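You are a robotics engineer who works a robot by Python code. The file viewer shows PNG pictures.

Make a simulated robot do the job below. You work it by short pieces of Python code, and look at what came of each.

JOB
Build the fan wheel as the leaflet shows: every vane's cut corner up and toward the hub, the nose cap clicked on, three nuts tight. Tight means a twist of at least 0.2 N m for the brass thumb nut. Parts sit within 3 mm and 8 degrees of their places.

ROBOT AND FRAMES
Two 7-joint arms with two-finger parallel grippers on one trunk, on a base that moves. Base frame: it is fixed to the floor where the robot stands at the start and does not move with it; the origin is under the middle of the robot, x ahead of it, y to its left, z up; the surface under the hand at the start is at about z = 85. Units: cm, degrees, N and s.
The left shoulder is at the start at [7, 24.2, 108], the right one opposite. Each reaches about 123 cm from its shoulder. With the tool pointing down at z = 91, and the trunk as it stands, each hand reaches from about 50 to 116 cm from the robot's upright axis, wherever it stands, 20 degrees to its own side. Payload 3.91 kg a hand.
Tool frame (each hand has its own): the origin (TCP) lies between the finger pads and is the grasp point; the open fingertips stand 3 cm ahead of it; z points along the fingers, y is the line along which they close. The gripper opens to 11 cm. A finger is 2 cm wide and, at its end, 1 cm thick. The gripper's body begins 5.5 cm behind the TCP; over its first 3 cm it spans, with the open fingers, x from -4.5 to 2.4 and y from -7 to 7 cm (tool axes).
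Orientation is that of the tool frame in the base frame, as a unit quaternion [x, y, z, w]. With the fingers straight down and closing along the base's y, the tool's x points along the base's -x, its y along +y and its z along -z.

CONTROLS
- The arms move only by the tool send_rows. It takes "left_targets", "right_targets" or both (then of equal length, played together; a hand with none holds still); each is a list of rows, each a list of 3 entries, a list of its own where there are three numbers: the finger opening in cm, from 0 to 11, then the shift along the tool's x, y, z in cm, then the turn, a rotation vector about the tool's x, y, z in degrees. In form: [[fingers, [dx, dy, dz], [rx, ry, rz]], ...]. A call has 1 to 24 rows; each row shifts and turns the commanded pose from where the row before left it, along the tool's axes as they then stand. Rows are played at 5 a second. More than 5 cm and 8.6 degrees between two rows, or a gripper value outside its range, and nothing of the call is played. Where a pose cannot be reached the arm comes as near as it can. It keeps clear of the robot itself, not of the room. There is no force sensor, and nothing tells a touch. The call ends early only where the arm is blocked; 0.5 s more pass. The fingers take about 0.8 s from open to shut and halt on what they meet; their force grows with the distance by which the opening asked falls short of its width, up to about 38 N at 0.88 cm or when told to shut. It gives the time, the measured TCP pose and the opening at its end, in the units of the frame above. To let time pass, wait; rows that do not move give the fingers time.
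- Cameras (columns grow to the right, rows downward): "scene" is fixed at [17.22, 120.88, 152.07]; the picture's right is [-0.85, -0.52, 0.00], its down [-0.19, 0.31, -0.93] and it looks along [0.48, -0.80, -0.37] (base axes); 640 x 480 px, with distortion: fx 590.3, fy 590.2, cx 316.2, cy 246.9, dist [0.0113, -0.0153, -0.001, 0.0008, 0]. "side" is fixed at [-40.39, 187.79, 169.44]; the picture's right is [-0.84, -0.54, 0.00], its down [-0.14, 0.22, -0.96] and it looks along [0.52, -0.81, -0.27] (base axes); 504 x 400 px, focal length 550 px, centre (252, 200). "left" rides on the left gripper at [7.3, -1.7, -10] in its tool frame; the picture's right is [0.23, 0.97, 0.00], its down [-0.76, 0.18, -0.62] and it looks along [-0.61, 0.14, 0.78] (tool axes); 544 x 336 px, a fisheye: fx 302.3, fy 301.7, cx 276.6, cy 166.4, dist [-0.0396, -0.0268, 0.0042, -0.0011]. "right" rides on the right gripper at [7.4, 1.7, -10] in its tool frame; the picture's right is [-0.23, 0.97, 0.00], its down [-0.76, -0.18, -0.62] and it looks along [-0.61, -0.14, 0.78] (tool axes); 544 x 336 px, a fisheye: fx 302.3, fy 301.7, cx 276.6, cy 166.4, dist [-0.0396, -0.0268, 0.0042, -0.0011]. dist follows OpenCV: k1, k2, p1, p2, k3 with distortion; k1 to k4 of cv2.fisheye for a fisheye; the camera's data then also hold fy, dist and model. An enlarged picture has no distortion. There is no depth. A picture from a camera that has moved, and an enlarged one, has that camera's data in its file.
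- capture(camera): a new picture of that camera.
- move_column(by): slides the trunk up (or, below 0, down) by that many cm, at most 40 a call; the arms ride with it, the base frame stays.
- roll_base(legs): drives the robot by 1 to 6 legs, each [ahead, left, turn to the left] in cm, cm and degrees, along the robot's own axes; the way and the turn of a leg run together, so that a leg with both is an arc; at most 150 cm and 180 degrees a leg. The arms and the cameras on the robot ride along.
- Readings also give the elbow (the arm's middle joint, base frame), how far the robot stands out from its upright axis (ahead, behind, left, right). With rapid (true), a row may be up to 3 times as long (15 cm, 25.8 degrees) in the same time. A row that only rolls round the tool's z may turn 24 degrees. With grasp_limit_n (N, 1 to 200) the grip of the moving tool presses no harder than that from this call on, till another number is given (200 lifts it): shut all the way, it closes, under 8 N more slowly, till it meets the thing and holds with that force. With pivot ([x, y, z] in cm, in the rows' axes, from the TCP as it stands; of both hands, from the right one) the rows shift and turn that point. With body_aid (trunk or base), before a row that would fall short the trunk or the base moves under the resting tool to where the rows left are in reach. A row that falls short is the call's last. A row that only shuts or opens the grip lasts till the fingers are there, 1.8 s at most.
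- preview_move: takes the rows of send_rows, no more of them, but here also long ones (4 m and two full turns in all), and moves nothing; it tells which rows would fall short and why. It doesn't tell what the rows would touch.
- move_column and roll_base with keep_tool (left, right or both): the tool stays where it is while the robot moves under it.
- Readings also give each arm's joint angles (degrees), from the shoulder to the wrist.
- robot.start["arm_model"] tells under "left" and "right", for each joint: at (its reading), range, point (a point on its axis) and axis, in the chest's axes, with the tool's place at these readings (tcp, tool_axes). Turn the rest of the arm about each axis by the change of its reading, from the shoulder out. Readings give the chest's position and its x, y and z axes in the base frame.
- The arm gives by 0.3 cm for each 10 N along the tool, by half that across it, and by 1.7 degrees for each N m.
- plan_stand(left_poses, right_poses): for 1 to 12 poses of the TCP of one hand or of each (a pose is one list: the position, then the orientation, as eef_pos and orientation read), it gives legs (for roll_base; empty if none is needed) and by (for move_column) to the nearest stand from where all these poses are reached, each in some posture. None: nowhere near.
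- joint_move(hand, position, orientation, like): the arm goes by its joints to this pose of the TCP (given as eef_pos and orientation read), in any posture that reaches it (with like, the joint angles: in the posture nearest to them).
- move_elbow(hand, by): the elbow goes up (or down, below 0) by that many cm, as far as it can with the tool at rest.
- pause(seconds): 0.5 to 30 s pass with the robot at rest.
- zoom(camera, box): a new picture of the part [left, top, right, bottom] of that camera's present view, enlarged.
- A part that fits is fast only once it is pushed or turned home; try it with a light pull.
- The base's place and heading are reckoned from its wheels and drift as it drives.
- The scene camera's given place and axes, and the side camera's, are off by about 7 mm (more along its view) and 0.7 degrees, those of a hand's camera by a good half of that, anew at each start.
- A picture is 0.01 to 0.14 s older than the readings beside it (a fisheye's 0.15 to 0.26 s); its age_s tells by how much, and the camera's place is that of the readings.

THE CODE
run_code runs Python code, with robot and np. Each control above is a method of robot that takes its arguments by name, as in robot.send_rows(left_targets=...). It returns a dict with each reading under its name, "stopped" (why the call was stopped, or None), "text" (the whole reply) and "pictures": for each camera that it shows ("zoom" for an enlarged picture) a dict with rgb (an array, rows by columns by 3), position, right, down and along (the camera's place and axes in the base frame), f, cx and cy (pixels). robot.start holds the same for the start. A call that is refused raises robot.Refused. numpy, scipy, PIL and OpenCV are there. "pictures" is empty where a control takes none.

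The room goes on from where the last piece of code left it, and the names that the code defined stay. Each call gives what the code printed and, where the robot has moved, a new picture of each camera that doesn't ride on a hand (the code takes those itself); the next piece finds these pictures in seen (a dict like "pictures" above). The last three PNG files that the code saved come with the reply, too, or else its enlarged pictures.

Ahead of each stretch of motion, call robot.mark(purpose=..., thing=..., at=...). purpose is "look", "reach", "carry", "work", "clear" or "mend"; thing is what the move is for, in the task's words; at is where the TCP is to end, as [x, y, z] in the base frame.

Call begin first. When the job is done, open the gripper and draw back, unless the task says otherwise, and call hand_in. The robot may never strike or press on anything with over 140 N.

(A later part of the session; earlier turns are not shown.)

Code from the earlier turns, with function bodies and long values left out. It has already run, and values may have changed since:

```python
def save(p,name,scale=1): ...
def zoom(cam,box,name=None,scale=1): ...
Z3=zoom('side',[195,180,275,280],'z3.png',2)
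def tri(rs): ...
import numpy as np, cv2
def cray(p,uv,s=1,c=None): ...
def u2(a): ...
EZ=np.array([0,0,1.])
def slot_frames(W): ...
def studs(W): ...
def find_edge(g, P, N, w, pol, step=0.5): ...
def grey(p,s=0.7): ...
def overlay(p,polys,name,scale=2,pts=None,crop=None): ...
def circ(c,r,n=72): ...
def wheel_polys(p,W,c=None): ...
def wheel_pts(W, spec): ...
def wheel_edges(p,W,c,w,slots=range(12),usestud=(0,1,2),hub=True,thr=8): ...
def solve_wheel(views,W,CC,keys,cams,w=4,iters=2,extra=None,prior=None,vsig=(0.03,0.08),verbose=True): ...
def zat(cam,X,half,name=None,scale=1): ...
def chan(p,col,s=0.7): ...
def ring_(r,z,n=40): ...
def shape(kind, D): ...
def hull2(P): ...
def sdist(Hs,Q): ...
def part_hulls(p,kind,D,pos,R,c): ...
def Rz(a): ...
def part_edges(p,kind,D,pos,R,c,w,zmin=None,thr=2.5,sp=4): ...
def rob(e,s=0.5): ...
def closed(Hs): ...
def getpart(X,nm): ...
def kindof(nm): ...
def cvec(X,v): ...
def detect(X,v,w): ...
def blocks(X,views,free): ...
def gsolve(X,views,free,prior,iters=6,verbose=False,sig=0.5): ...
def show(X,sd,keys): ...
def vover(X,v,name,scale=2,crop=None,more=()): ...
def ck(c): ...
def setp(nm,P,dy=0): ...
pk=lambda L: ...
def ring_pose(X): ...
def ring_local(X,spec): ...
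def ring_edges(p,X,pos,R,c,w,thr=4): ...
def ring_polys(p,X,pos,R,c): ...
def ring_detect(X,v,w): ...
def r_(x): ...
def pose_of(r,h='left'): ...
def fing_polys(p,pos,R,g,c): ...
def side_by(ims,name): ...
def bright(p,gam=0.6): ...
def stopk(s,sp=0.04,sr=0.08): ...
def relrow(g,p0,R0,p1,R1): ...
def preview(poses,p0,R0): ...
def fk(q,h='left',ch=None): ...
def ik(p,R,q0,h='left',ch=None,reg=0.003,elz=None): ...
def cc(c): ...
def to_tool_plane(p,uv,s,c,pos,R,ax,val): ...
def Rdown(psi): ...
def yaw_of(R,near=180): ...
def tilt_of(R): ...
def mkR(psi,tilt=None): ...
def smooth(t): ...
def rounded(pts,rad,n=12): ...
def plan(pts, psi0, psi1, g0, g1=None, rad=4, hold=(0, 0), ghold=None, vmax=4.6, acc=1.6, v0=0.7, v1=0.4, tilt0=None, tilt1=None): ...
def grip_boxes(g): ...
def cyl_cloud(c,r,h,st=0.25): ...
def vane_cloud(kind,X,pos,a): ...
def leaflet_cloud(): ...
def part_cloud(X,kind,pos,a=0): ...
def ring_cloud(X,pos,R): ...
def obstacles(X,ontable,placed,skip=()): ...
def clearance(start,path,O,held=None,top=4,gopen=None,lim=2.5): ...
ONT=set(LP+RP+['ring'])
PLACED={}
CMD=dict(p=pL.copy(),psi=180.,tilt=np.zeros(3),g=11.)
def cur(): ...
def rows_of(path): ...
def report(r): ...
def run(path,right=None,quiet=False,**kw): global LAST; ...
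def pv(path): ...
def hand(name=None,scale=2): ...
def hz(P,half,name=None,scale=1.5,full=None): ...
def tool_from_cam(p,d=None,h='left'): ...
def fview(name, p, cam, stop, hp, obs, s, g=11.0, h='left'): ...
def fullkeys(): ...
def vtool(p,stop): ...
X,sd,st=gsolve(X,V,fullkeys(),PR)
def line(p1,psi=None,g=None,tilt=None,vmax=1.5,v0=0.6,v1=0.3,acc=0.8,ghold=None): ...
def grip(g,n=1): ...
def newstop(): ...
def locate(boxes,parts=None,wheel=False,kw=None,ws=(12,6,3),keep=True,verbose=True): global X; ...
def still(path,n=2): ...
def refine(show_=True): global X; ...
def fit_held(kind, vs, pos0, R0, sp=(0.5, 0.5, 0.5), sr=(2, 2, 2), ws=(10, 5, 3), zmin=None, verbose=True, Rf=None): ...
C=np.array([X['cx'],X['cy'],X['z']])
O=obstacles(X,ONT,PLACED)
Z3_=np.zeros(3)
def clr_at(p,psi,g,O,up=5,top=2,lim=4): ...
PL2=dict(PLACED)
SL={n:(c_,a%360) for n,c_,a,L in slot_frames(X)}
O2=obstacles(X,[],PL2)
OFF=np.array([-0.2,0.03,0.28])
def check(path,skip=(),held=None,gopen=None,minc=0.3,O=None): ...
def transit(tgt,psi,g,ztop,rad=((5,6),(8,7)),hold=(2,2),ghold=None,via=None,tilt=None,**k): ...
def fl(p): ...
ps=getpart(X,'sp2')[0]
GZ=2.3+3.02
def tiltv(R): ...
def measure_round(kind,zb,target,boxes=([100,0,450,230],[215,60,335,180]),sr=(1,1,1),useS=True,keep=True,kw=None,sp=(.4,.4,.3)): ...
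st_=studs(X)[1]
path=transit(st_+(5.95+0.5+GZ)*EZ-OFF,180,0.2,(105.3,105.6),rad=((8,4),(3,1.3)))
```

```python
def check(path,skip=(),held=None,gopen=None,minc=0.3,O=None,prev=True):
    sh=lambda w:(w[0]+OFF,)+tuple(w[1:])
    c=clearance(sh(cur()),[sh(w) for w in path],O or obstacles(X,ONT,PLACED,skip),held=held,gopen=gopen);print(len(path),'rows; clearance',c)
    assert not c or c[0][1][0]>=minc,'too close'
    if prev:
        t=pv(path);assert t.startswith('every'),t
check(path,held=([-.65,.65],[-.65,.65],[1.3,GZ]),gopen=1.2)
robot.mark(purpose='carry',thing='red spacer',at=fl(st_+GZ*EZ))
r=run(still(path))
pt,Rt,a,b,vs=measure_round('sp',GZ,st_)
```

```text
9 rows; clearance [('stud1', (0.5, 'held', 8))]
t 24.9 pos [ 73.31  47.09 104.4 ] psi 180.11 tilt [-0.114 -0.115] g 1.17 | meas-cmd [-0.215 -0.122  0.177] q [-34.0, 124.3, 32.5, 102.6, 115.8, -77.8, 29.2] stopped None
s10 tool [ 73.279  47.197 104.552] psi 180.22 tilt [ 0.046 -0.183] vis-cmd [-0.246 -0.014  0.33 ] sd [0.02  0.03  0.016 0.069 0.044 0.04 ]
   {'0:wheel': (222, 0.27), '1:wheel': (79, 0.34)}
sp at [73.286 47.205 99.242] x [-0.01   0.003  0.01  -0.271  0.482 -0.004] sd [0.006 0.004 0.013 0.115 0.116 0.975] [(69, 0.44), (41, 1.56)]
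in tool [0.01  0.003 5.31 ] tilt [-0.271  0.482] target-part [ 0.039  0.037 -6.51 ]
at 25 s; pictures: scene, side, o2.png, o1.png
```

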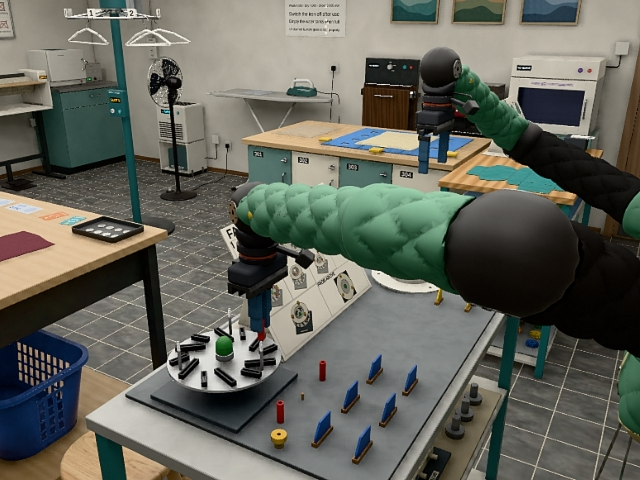

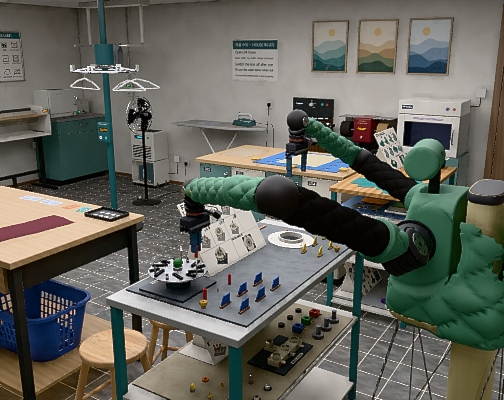

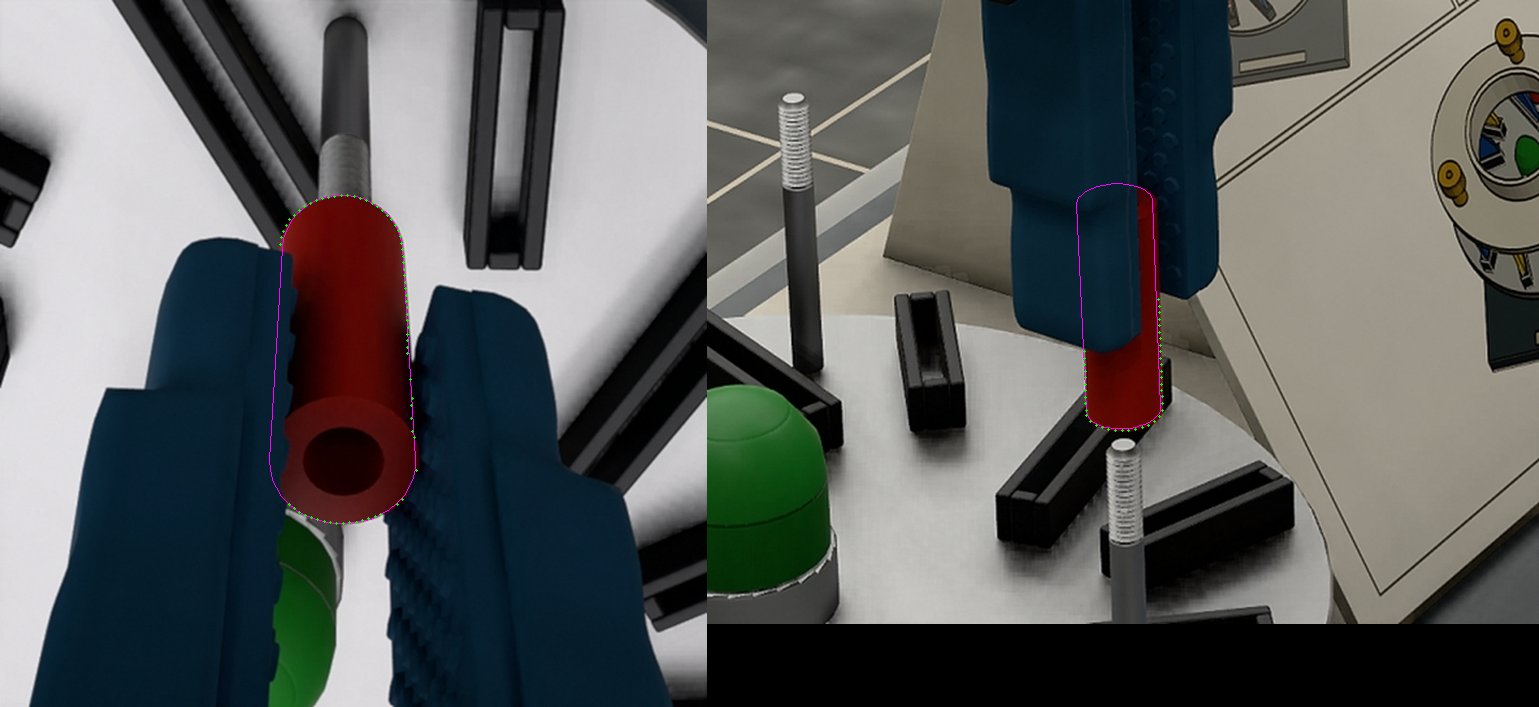

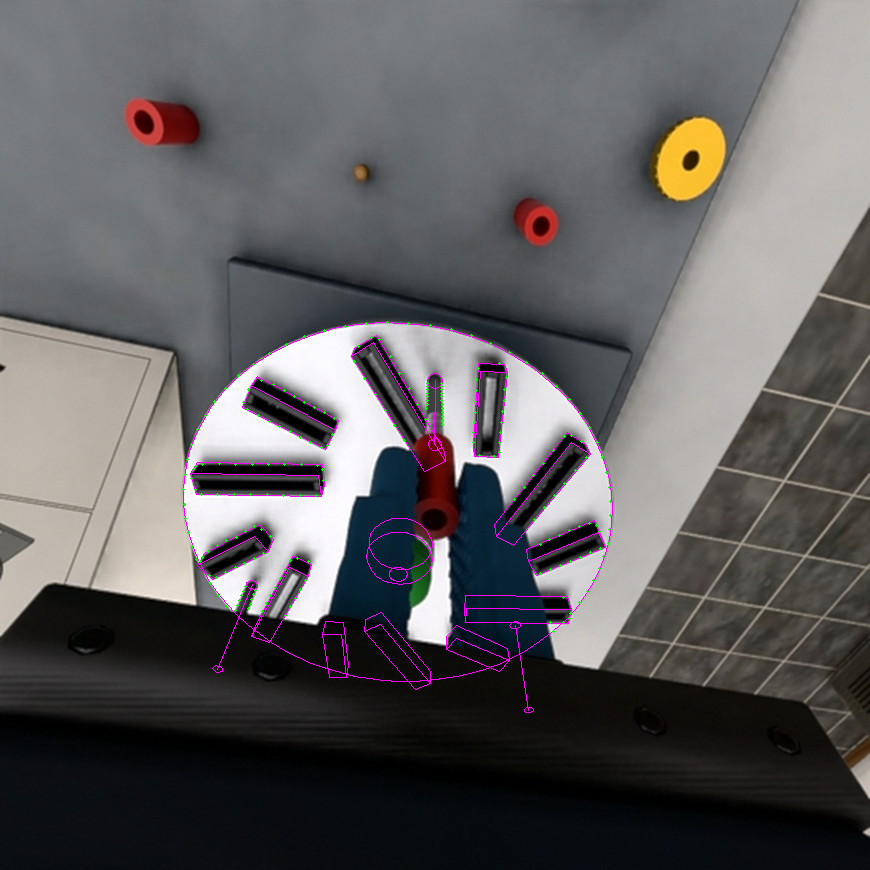

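```python
def descend(d,depths,g=None,dpsi=0,dtilt=None):
    p0,a0,t0,g0=cur();t=t0 if dtilt is None else t0+dtilt
    return [(p0+np.array([d[0],d[1],-z]),a0+dpsi,t,g0 if g is None else g) for z in depths]
d=st_-a;h=-d[2]
r=run(still(descend(d,[0.1,0.4,0.8,1.4,2.4,3.7,4.9,h-0.7,h-0.2,h])))
pt,Rt,vs=locate([[100,0,450,230]],parts=[],wheel=True,kw=dict(hub=False,usestud=()),keep=False)
print('spacer bottom above plate',pt[2]-5.31-X['z'])
def wheelcheck(name=None):
    v=dict(name='w',p=zoom('scene',[160,300,290,400]),cam='scene',wheel=True,kw=dict(hub=False,usestud=()))
    X2=dict(X)
    for w in(6,3):
        detect(X2,v,w);X2,sd,st=gsolve(X2,[v],['cx','cy','th'],{})
    print('wheel shift',[round(X2[k]-X[k],3) for k in('cx','cy','th')],st)
    if name: save(v['p'],name,1.6)
    return v['p']
wheelcheck('w.png')
```

```text
t 27.4 pos [73.36 47.15 97.94] psi 180.11 tilt [-0.115 -0.   ] g 1.17 | meas-cmd [-0.204 -0.098  0.227] q [-37.8, 123.8, 30.7, 104.2, 113.0, -72.5, 30.3] stopped None
s11 tool [73.333 47.288 98.029] psi 180.19 tilt [-0.035 -0.111] vis-cmd [-0.231  0.04   0.316] sd [0.024 0.026 0.017 0.075 0.066 0.052]
   {'0:wheel': (125, 0.2)}
spacer bottom above plate -0.014090502653488102
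wheel shift [np.float64(-0.001), np.float64(-0.002), np.float64(0.016)] {'w:wheel': (214, 0.21)}
at 27 s; pictures: scene, side, w.png
```

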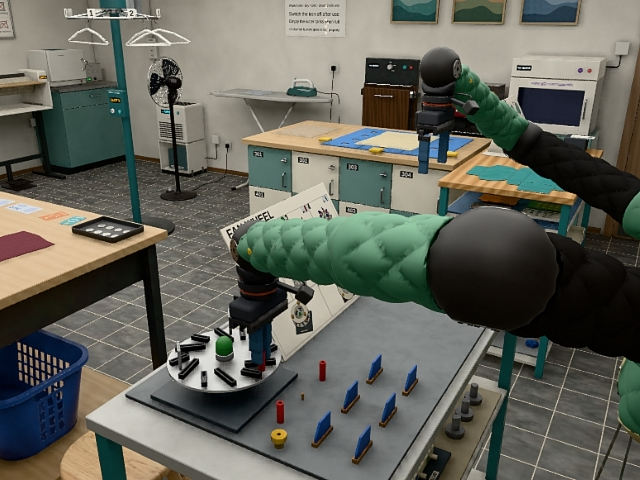

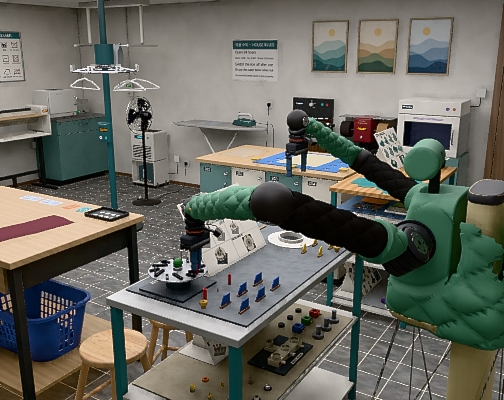

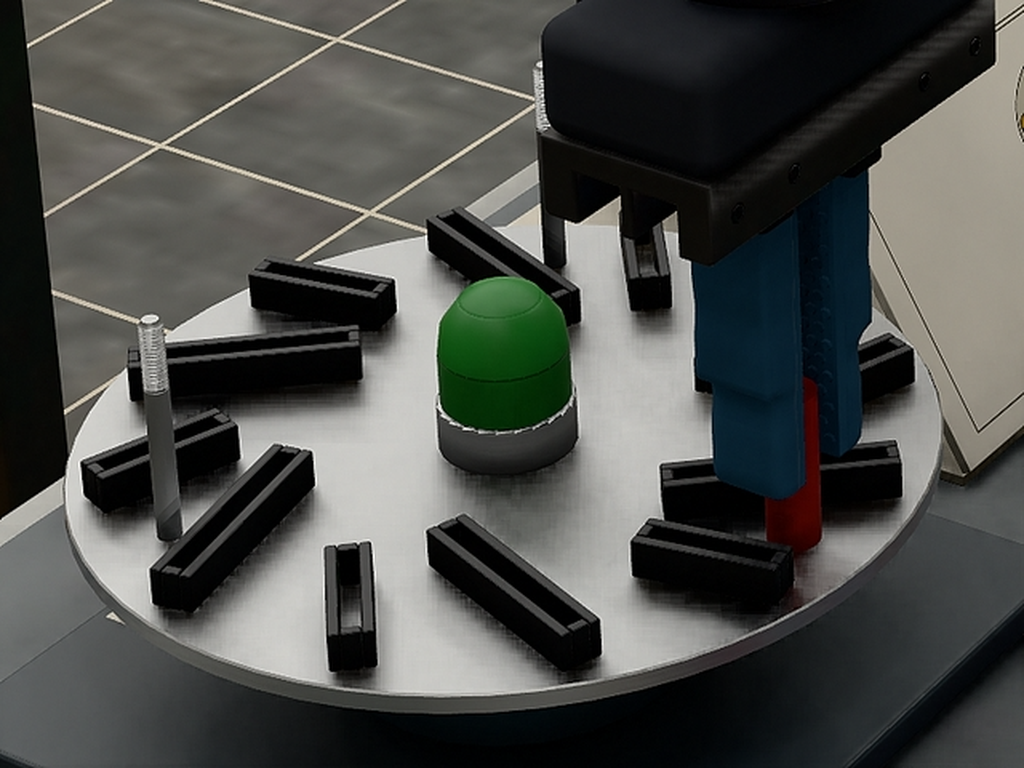

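```python
OFF=np.array([-0.22,0.02,0.31])
PLACED['sp2']=(studs(X)[1],0)
def fetch_spacer(nm,k,psi_pick,psi_put):
    global pt,Rt,a,b,vs,st_
    robot.mark(purpose='clear',thing='red spacer',at=fl(CMD['p']+[0,0,5]))
    run(grip(2.8),quiet=True)
    ps=getpart(X,nm)[0]
    path=transit(ps+GZ*EZ-OFF,psi_pick,2.8,103.8,rad=((2.2,3),(4,7)),hold=(3,3))
    check(path)
    robot.mark(purpose='reach',thing='red spacer',at=fl(ps+GZ*EZ))
    r=run(still(path,1)+[(path[-1][0],psi_pick,Z3_,0.2)]*2)
    assert 1.0<r['left_grip_width']<1.35
    ONT.discard(nm);st_=studs(X)[k]
    path=transit(st_+(5.95+0.5+GZ)*EZ-OFF,psi_put,0.2,(106,106),rad=((8,6),(4,1.8)),hold=(4,1))
    check(path,held=([-.65,.65],[-.65,.65],[1.3,GZ]),gopen=1.2)
    robot.mark(purpose='carry',thing='red spacer',at=fl(st_+GZ*EZ))
    run(still(path))
    pt,Rt,a,b,vs=measure_round('sp',GZ,st_,kw=dict(hub=False,usestud=(k,)))
fetch_spacer('sp1',0,180,160)
```

```text
10 rows; clearance [('put_sp2', (0.75, 'tip-', 0)), ('sp1', (0.77, 'tip+', 8)), ('stud1', (1.07, 'tip-', 0)), ('slotL3', (1.75, 'tip-', 0))]
t 31.3 pos [67.5  50.24 91.04] psi 180.11 tilt [-0.115 -0.   ] g 1.2 | meas-cmd [-0.126  0.056  0.251] q [-35.8, 116.3, 25.1, 111.2, 105.6, -70.0, 32.1] stopped None
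11 rows; clearance [('stud0', (0.5, 'held', 10)), ('put_sp2', (0.89, 'motor', 0)), ('stud1', (1.12, 'motor', 0))]
t 34.1 pos [ 85.91  54.66 104.28] psi 159.72 tilt [-0.093  0.133] g 1.2 | meas-cmd [-0.236 -0.174  0.087] q [-46.6, 131.0, 37.1, 79.1, 119.8, -79.3, -5.7] stopped None
s12 tool [ 85.872  54.828 104.373] psi 159.89 tilt [0.029 0.001] vis-cmd [-0.274 -0.006  0.18 ] sd [0.022 0.027 0.016 0.064 0.05  0.038]
   {'0:wheel': (237, 0.2), '1:wheel': (54, 0.54)}
sp at [85.74  54.865 99.202] x [-0.131  0.034  0.149 -0.105  0.363 -0.051] sd [0.005 0.004 0.007 0.101 0.088 0.968] [(70, 0.43), (54, 0.36)]
in tool [ 0.135 -0.013  5.171] tilt [-0.105  0.363] target-part [ 0.186 -0.011 -6.469]
at 34 s; pictures: scene, side, o2.png, o1.png
```

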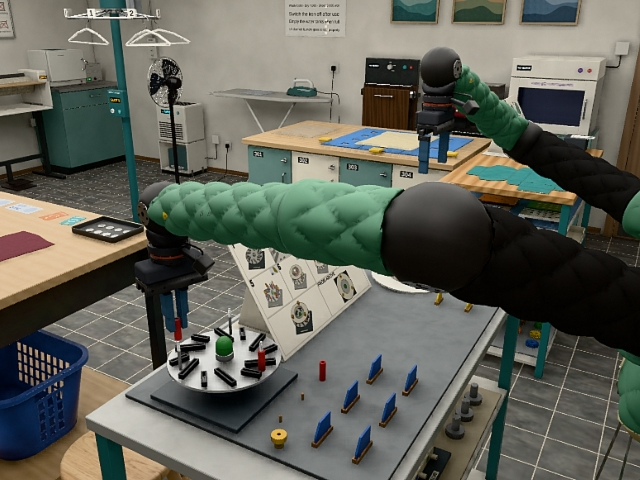

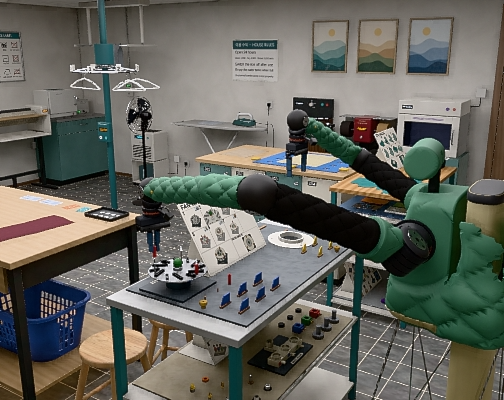

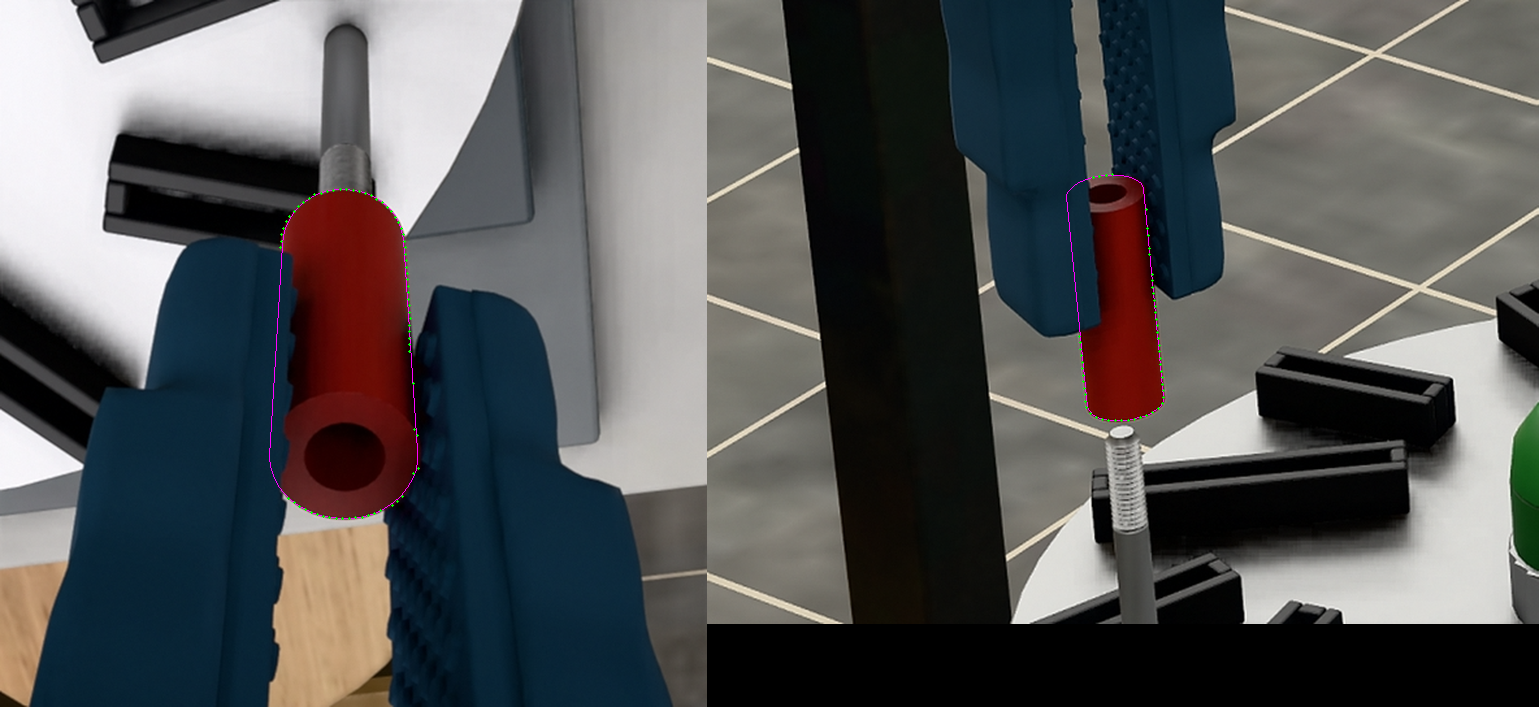

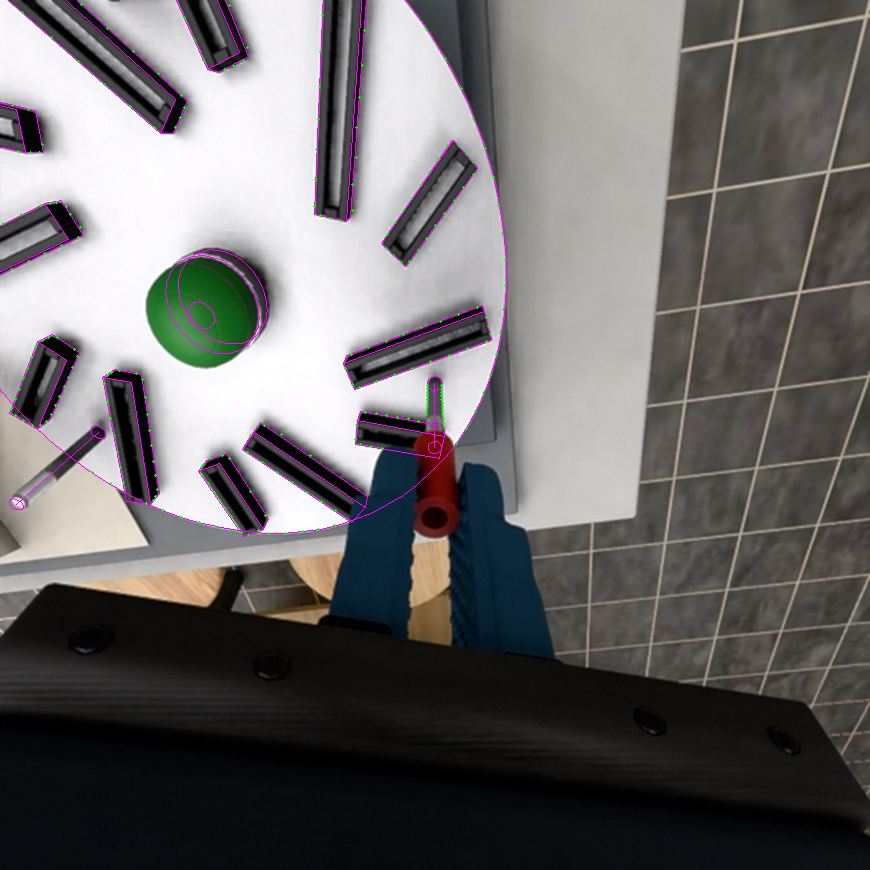

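```python
LE1=zoom('left',[0,60,170,260],'le1.png',1.8);LE1s=vs[0]['stop']
LE2=zoom('scene',[205,215,315,370],'le2.png',2)
def put_spacer(nm,k):
    d=st_-a;h=-d[2]+0.1
    r=run(still(descend(d,[0.1,0.4,0.8,1.4,2.4,3.7,4.9,h-0.7,h-0.2,h])))
    zb=(Rt.T@(a-pt))[2]
    p2,R2,vs2=locate([[100,0,450,230]],parts=[],wheel=True,kw=dict(hub=False,usestud=()),keep=False)
    print('spacer bottom above plate',p2[2]-zb-X['z']);PLACED[nm]=(studs(X)[k],0)
put_spacer('sp1',0)
```

```text
t 36.6 pos [85.99 54.77 97.96] psi 159.85 tilt [-0.093  0.133] g 1.2 | meas-cmd [-0.342 -0.053  0.336] q [-50.4, 130.4, 36.3, 80.4, 118.4, -74.5, -5.0] stopped None
s13 tool [86.05  54.852 97.994] psi 159.96 tilt [0.073 0.093] vis-cmd [-0.281  0.029  0.371] sd [0.02  0.021 0.015 0.065 0.058 0.055]
   {'0:wheel': (137, 0.24)}
spacer bottom above plate 0.09044652869472714
at 37 s; pictures: scene, side, le1.png, le2.png
```

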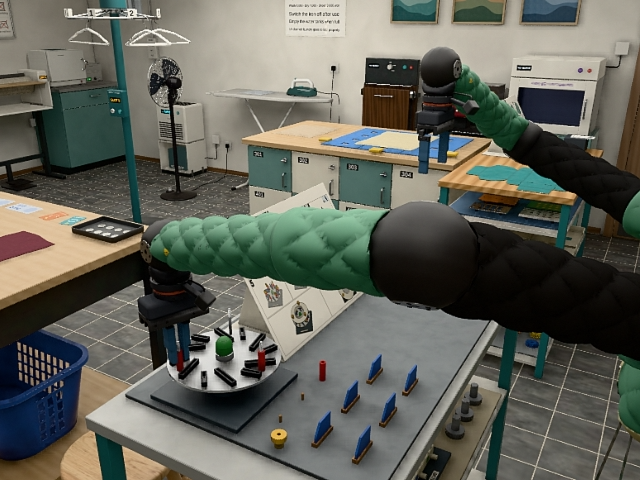

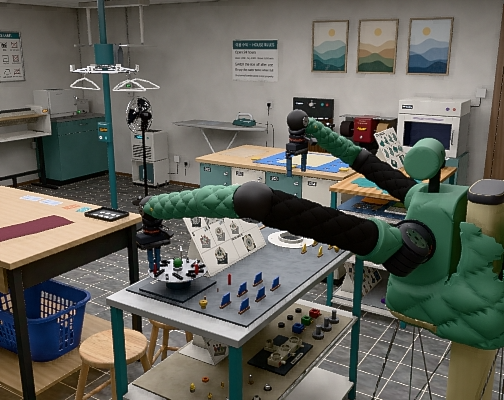

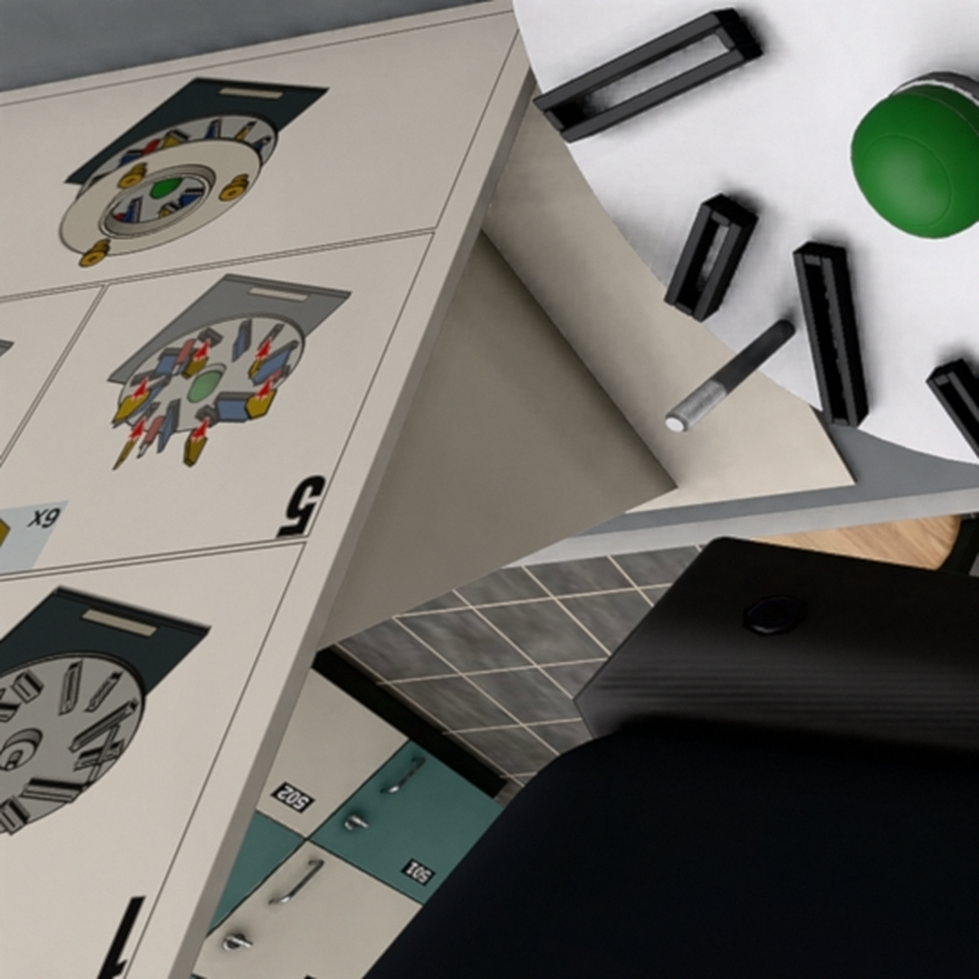

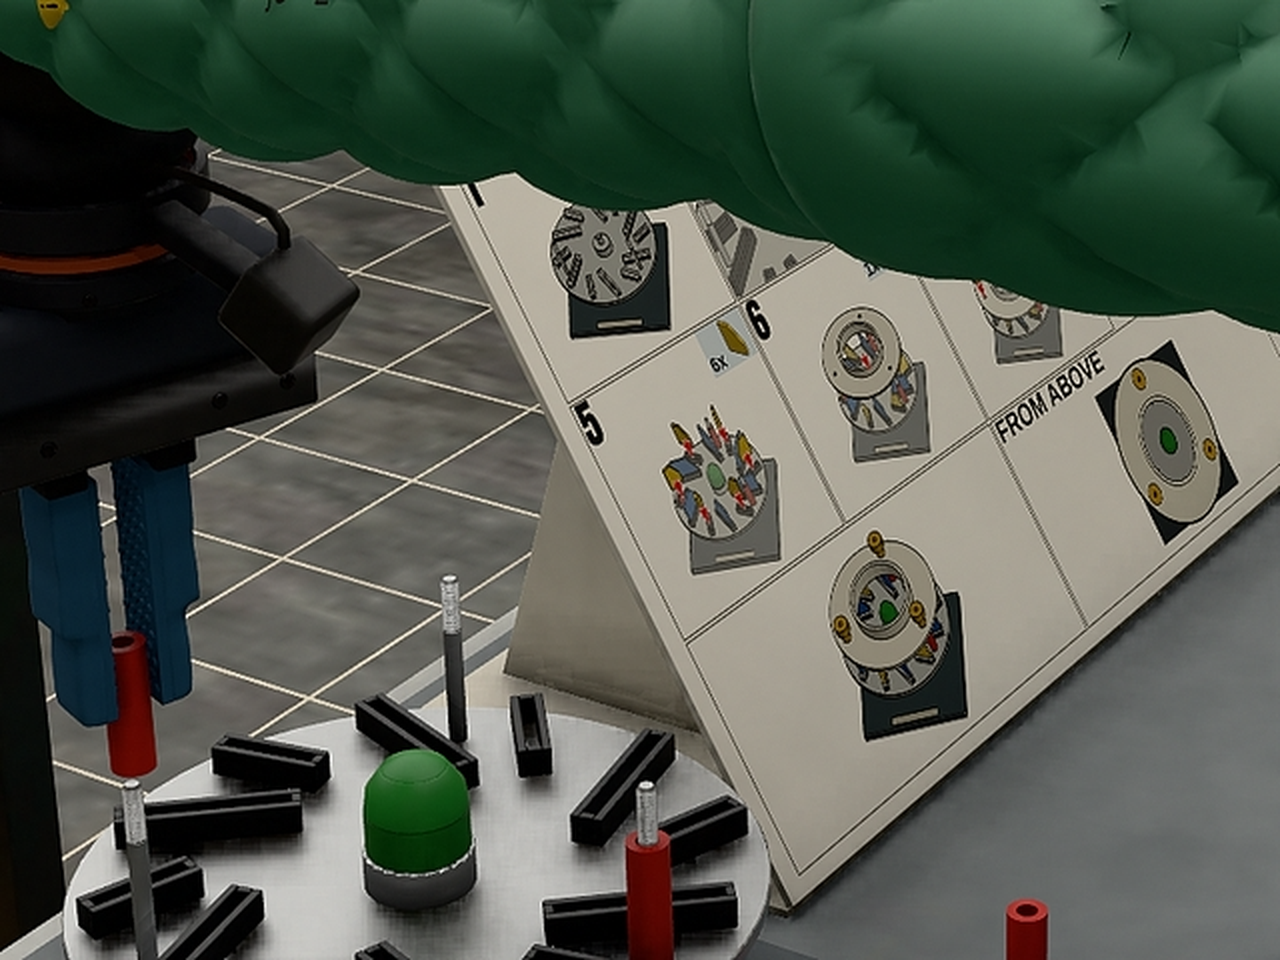

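```python
cH=cc('left')+cc(LE1s);cS=cc('scene')
A1=tri([cray(LE1,(434,231),1.8,cH),cray(LE2,(685,641),2,cS)]);A2=tri([cray(LE1,(304,544),1.8,cH),cray(LE2,(569,402),2,cS)]);A3=tri([cray(LE1,(105,287),1.8,cH),cray(LE2,(843,521),2,cS)])
print(A1,A2,A3)
nrm=np.cross(A2[0]-A1[0],A3[0]-A1[0]);nrm/=np.linalg.norm(nrm);print(nrm)
def onpl(r):
    o,d=r;return o+d*((A1[0]-o)@nrm)/(d@nrm)
for uv in[(530,72),(400,385),(270,715),(168,975)]: print('edge',onpl(cray(LE1,uv,1.8,cH)))
for uv in[(790,905),(445,185)]: print('edge S',onpl(cray(LE2,uv,2,cS)))
print('top',onpl(cray(Z3,(533,33),2,cc('side'))))
```

```text
(array([81.871, 33.531, 94.484]), [0.01, 0.01]) (array([ 86.326,  33.506, 102.106]), [0.01, 0.01]) (array([82.103, 23.61 , 94.627]), [0.02, 0.02])
[ 0.863  0.013 -0.505]
edge [79.002 34.603 89.603]
edge [84.304 34.388 98.669]
edge [ 88.234  34.398 105.392]
edge [ 90.57   34.413 109.39 ]
edge S [77.145 34.53  86.424]
edge S [ 90.463  34.268 109.203]
top [ 92.603  -7.578 111.792]
at 37 s; pictures: none, as the robot has not moved
```

```python
def leaflet_cloud():
    z,y=np.meshgrid(np.linspace(86.2,111.9,70),np.r_[34.45,34.2,33.8,np.linspace(33,-7.7,60)]);z=z.ravel();y=y.ravel()
    P=np.stack([84.3+0.585*(z-98.67)+0.016*(34.4-y),y,z],1)
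    E=P[y>34]+np.array([0.6,0,-0.35])
    t,u=np.meshgrid(np.linspace(0,1,25),np.linspace(0,1,20));t=t.ravel();u=u.ravel()
    S=np.stack([78+11*t+u*(1-t)*15,30+0*t,86.1+18*t],1)
    return np.vstack([P,E,S])
fetch_spacer('sp3',2,140,115)
```

```text
15 rows; clearance [('put_sp1', (0.73, 'tip-', 0)), ('sp3', (0.77, 'tip+', 13)), ('stud0', (1.06, 'tip-', 0)), ('slotL1', (1.63, 'tip-', 0))]
t 41.7 pos [67.77 35.11 90.96] psi 140.27 tilt [0.147 0.069] g 1.16 | meas-cmd [-0.118 -0.077  0.171] q [-44.2, 127.1, 34.7, 117.0, 107.0, -65.3, 7.7] stopped None
11 rows; clearance [('stud2', (0.5, 'held', 10))]
t 44.7 pos [ 86.23  39.92 104.33] psi 114.91 tilt [-0.062 -0.097] g 1.16 | meas-cmd [-0.208 -0.195  0.137] q [-50.0, 135.7, 45.2, 86.2, 118.6, -78.5, -37.1] stopped None
s14 tool [ 86.055  40.055 104.424] psi 114.91 tilt [-0.016 -0.093] vis-cmd [-0.383 -0.061  0.231] sd [0.02  0.025 0.015 0.065 0.048 0.03 ]
   {'0:wheel': (226, 0.13), '1:wheel': (71, 0.49)}
sp at [86.036 40.138 99.167] x [-0.028  0.085  0.063  0.303  0.44  -0.41 ] sd [0.005 0.005 0.009 0.102 0.102 0.973] [(68, 0.42), (49, 0.56)]
in tool [0.089 0.011 5.257] tilt [0.304 0.439] target-part [ 0.182 -0.003 -6.435]
at 45 s; pictures: scene, side, o2.png, o1.png
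```

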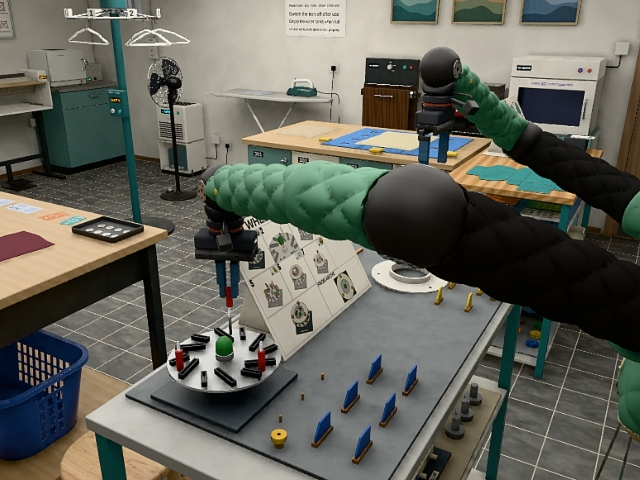

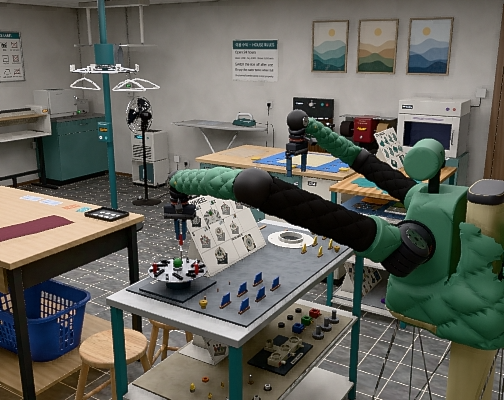

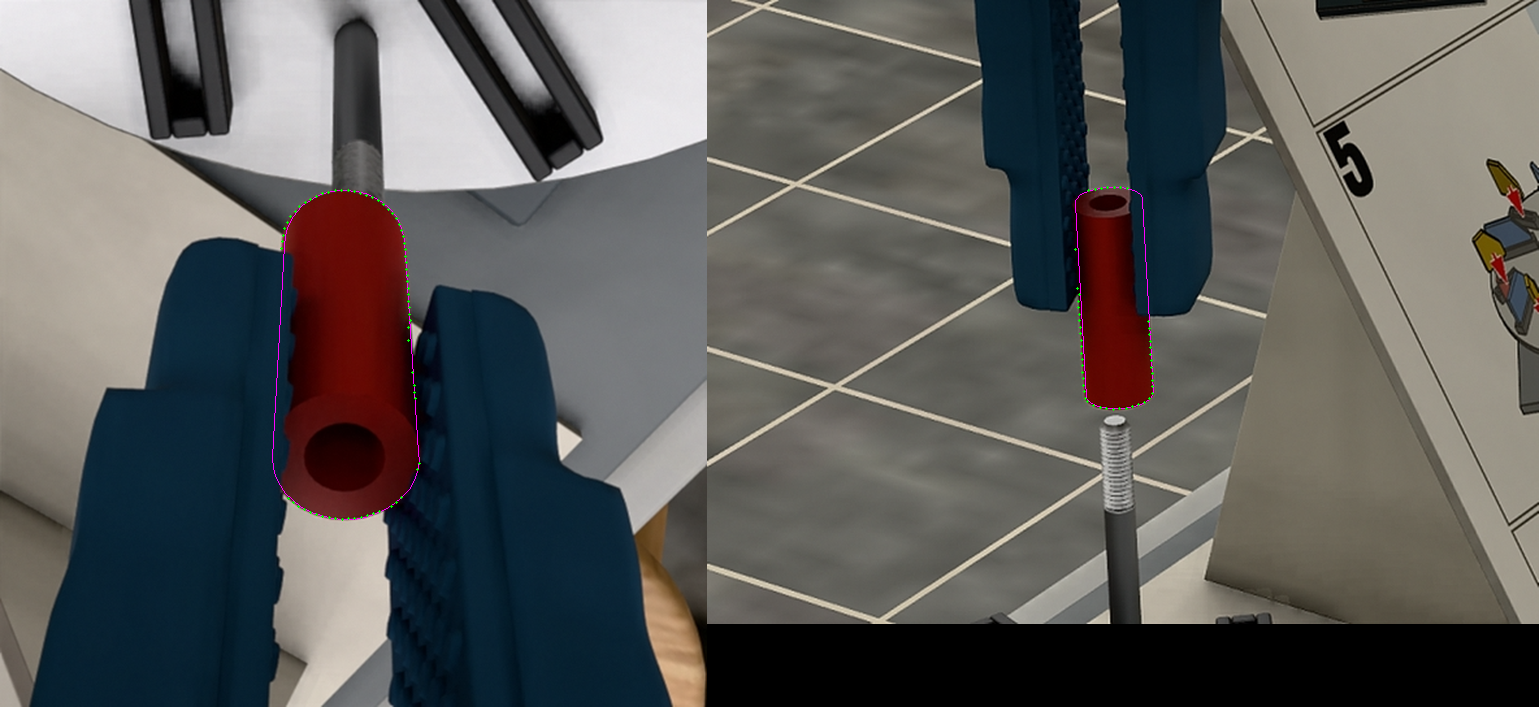

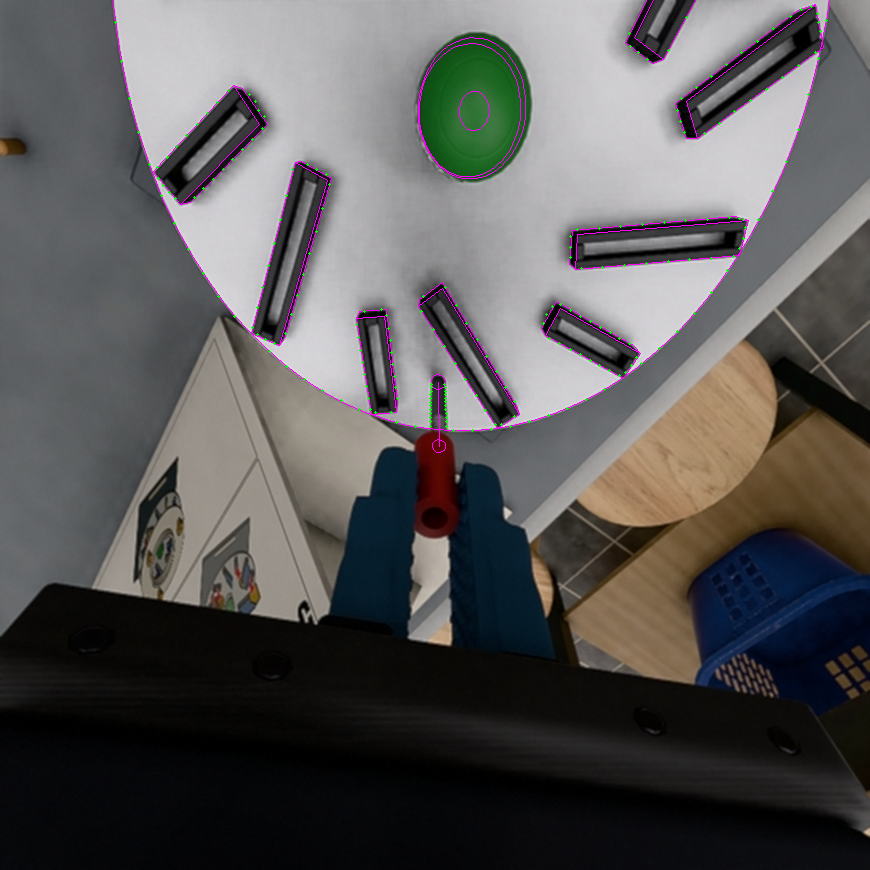

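```python
d=st_-a
check(descend(d,[2,4,6.5]),O={'leaflet':leaflet_cloud()},gopen=2.8,minc=0.5)
put_spacer('sp3',2)
sd,st=refine()
zoom('scene',[170,230,290,400],'w.png',1.6);
```

```text
3 rows; clearance [('leaflet', (0.93, 'motor', 2))]
t 47.2 pos [86.39 39.84 98.04] psi 114.75 tilt [0.062 0.097] g 1.16 | meas-cmd [-0.23  -0.272  0.382] q [-53.6, 135.6, 43.9, 87.3, 116.8, -73.8, -36.4] stopped None
s15 tool [86.31  40.094 98.   ] psi 114.91 tilt [-0.119  0.038] vis-cmd [-0.31  -0.019  0.341] sd [0.021 0.019 0.012 0.07  0.056 0.039]
   {'0:wheel': (183, 0.13)}
spacer bottom above plate 0.010169808963809146
cx=81.811(0.050) cy=47.356(0.043) z=92.750(0.078) th=10.238(0.045) rL=7.387(0.004) aL=31.875(0.050) lL=5.634(0.006) dS=33.639(0.019) rS=8.249(0.004) aS=28.264(0.076) lS=3.637(0.005) w=1.047(0.003) h=0.991(0.006) R=10.556(0.006) rP=8.500(0.004) dP=50.909(0.020) dst=0.587(0.003) rH=1.689(0.007) rN=0.493(0.007) zt=85.803(0.079)
scene.0=-0.450(0.089) scene.1=-0.839(0.079) scene.2=0.585(0.078) scene.3=-0.071(0.019) scene.4=0.307(0.040) scene.5=-0.166(0.023) left.0=0.092(0.018) left.1=0.293(0.035) left.2=-0.862(0.066) left.3=-0.126(0.044) left.4=0.380(0.044) left.5=0.268(0.045)
at 47 s; pictures: scene, side, w.png
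```

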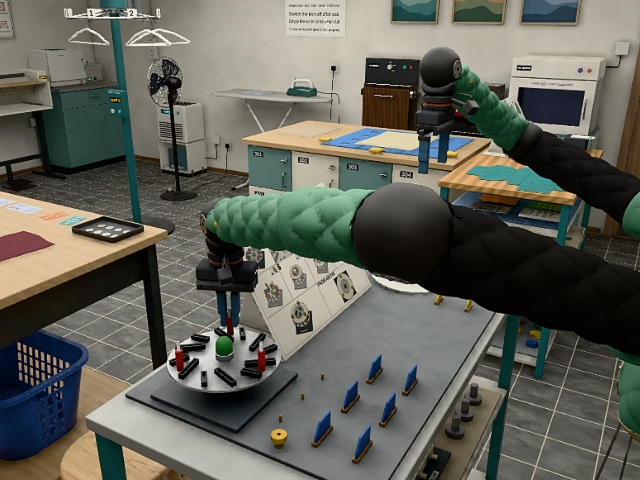

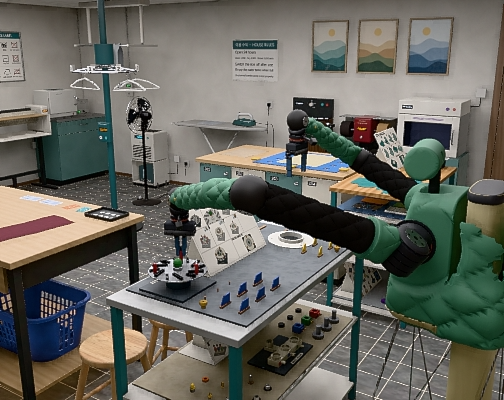

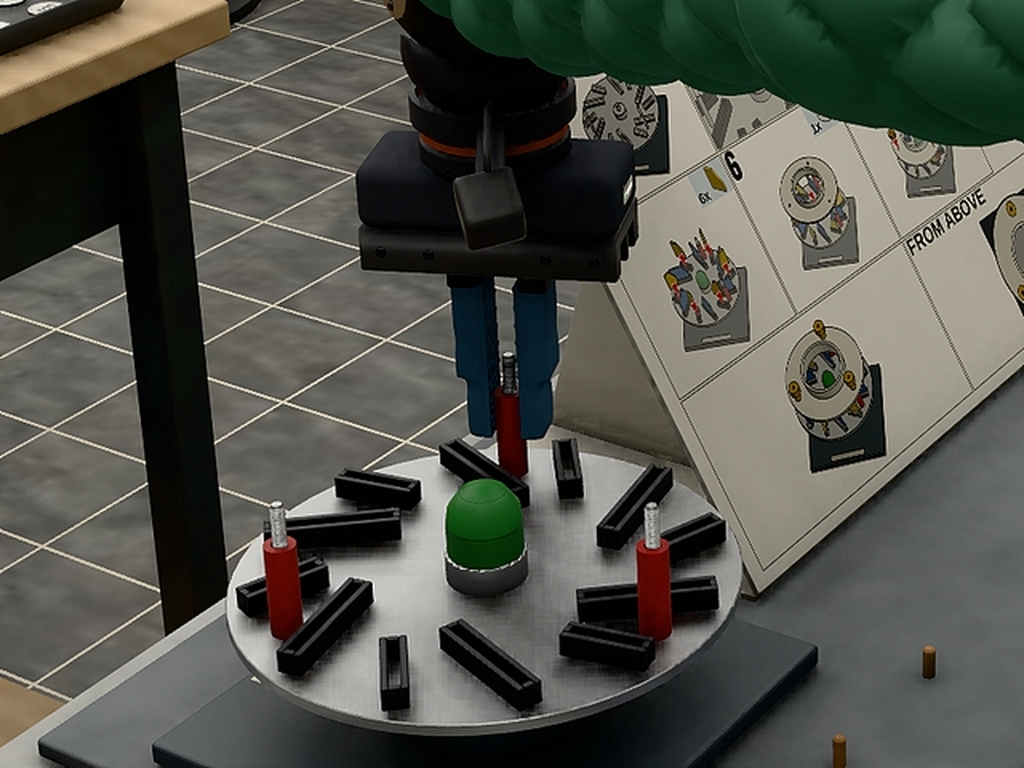

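```python
C=np.array([X['cx'],X['cy'],X['z']]);zt=X['zt']
SL={n:(c_,a_%360) for n,c_,a_,L in slot_frames(X)}
OFF=np.array([-0.2,0.0,0.25]);VZ=2.1+3.02
def vane_grasp(nm,off):
    pos,R=getpart(X,nm);return pos+off*R[:,0]+VZ*EZ
robot.mark(purpose='clear',thing='red spacer',at=fl(CMD['p']+[0,0,5]))
run(grip(2.6),quiet=True)
g_=vane_grasp('b5',0.6);psi=X['b5.a']+180
path=transit(g_-OFF,psi,2.2,(104.5,101),rad=((2.5,5),(9,6)),hold=(4,4))
check(path)
robot.mark(purpose='reach',thing='blue vane',at=fl(g_))
r=run(still(path))
pt,Rt,vs=locate([[130,0,420,230],[200,40,350,190],[0,0,220,200]],ws=(10,5,3))
print('grasp error in tool',Rt.T@(g_-pt))
vover(X,vs[0],'o1.png',1.6);vover(X,vs[1],'o2.png',1.6)
```

```text
14 rows; clearance [('put_sp3', (0.51, 'tip-', 0)), ('stud2', (0.81, 'tip-', 0)), ('b5', (0.9, 'tip-', 13)), ('leaflet', (1.0, 'motor', 0))]
t 52.4 pos [59.23 28.49 90.81] psi 90.89 tilt [-0.159 -0.325] g 2.29 | meas-cmd [-0.226  0.056  0.137] q [-46.1, 124.9, 40.9, 129.2, 101.8, -67.0, -27.7] stopped None
s16 tool [59.165 28.464 90.937] psi 91.01 tilt [-0.172 -0.213] vis-cmd [-0.291  0.03   0.264] sd [0.016 0.018 0.01  0.055 0.058 0.054]
   {'0:b6': (39, 0.26), '0:b5': (30, 0.14), '1:b5': (28, 0.24), '2:b6': (36, 0.04), '2:b4': (85, 0.08), '2:b5': (29, 0.29)}
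grasp error in tool [-0.032  0.09   0.014]
at 52 s; pictures: scene, side, o1.png, o2.png
```

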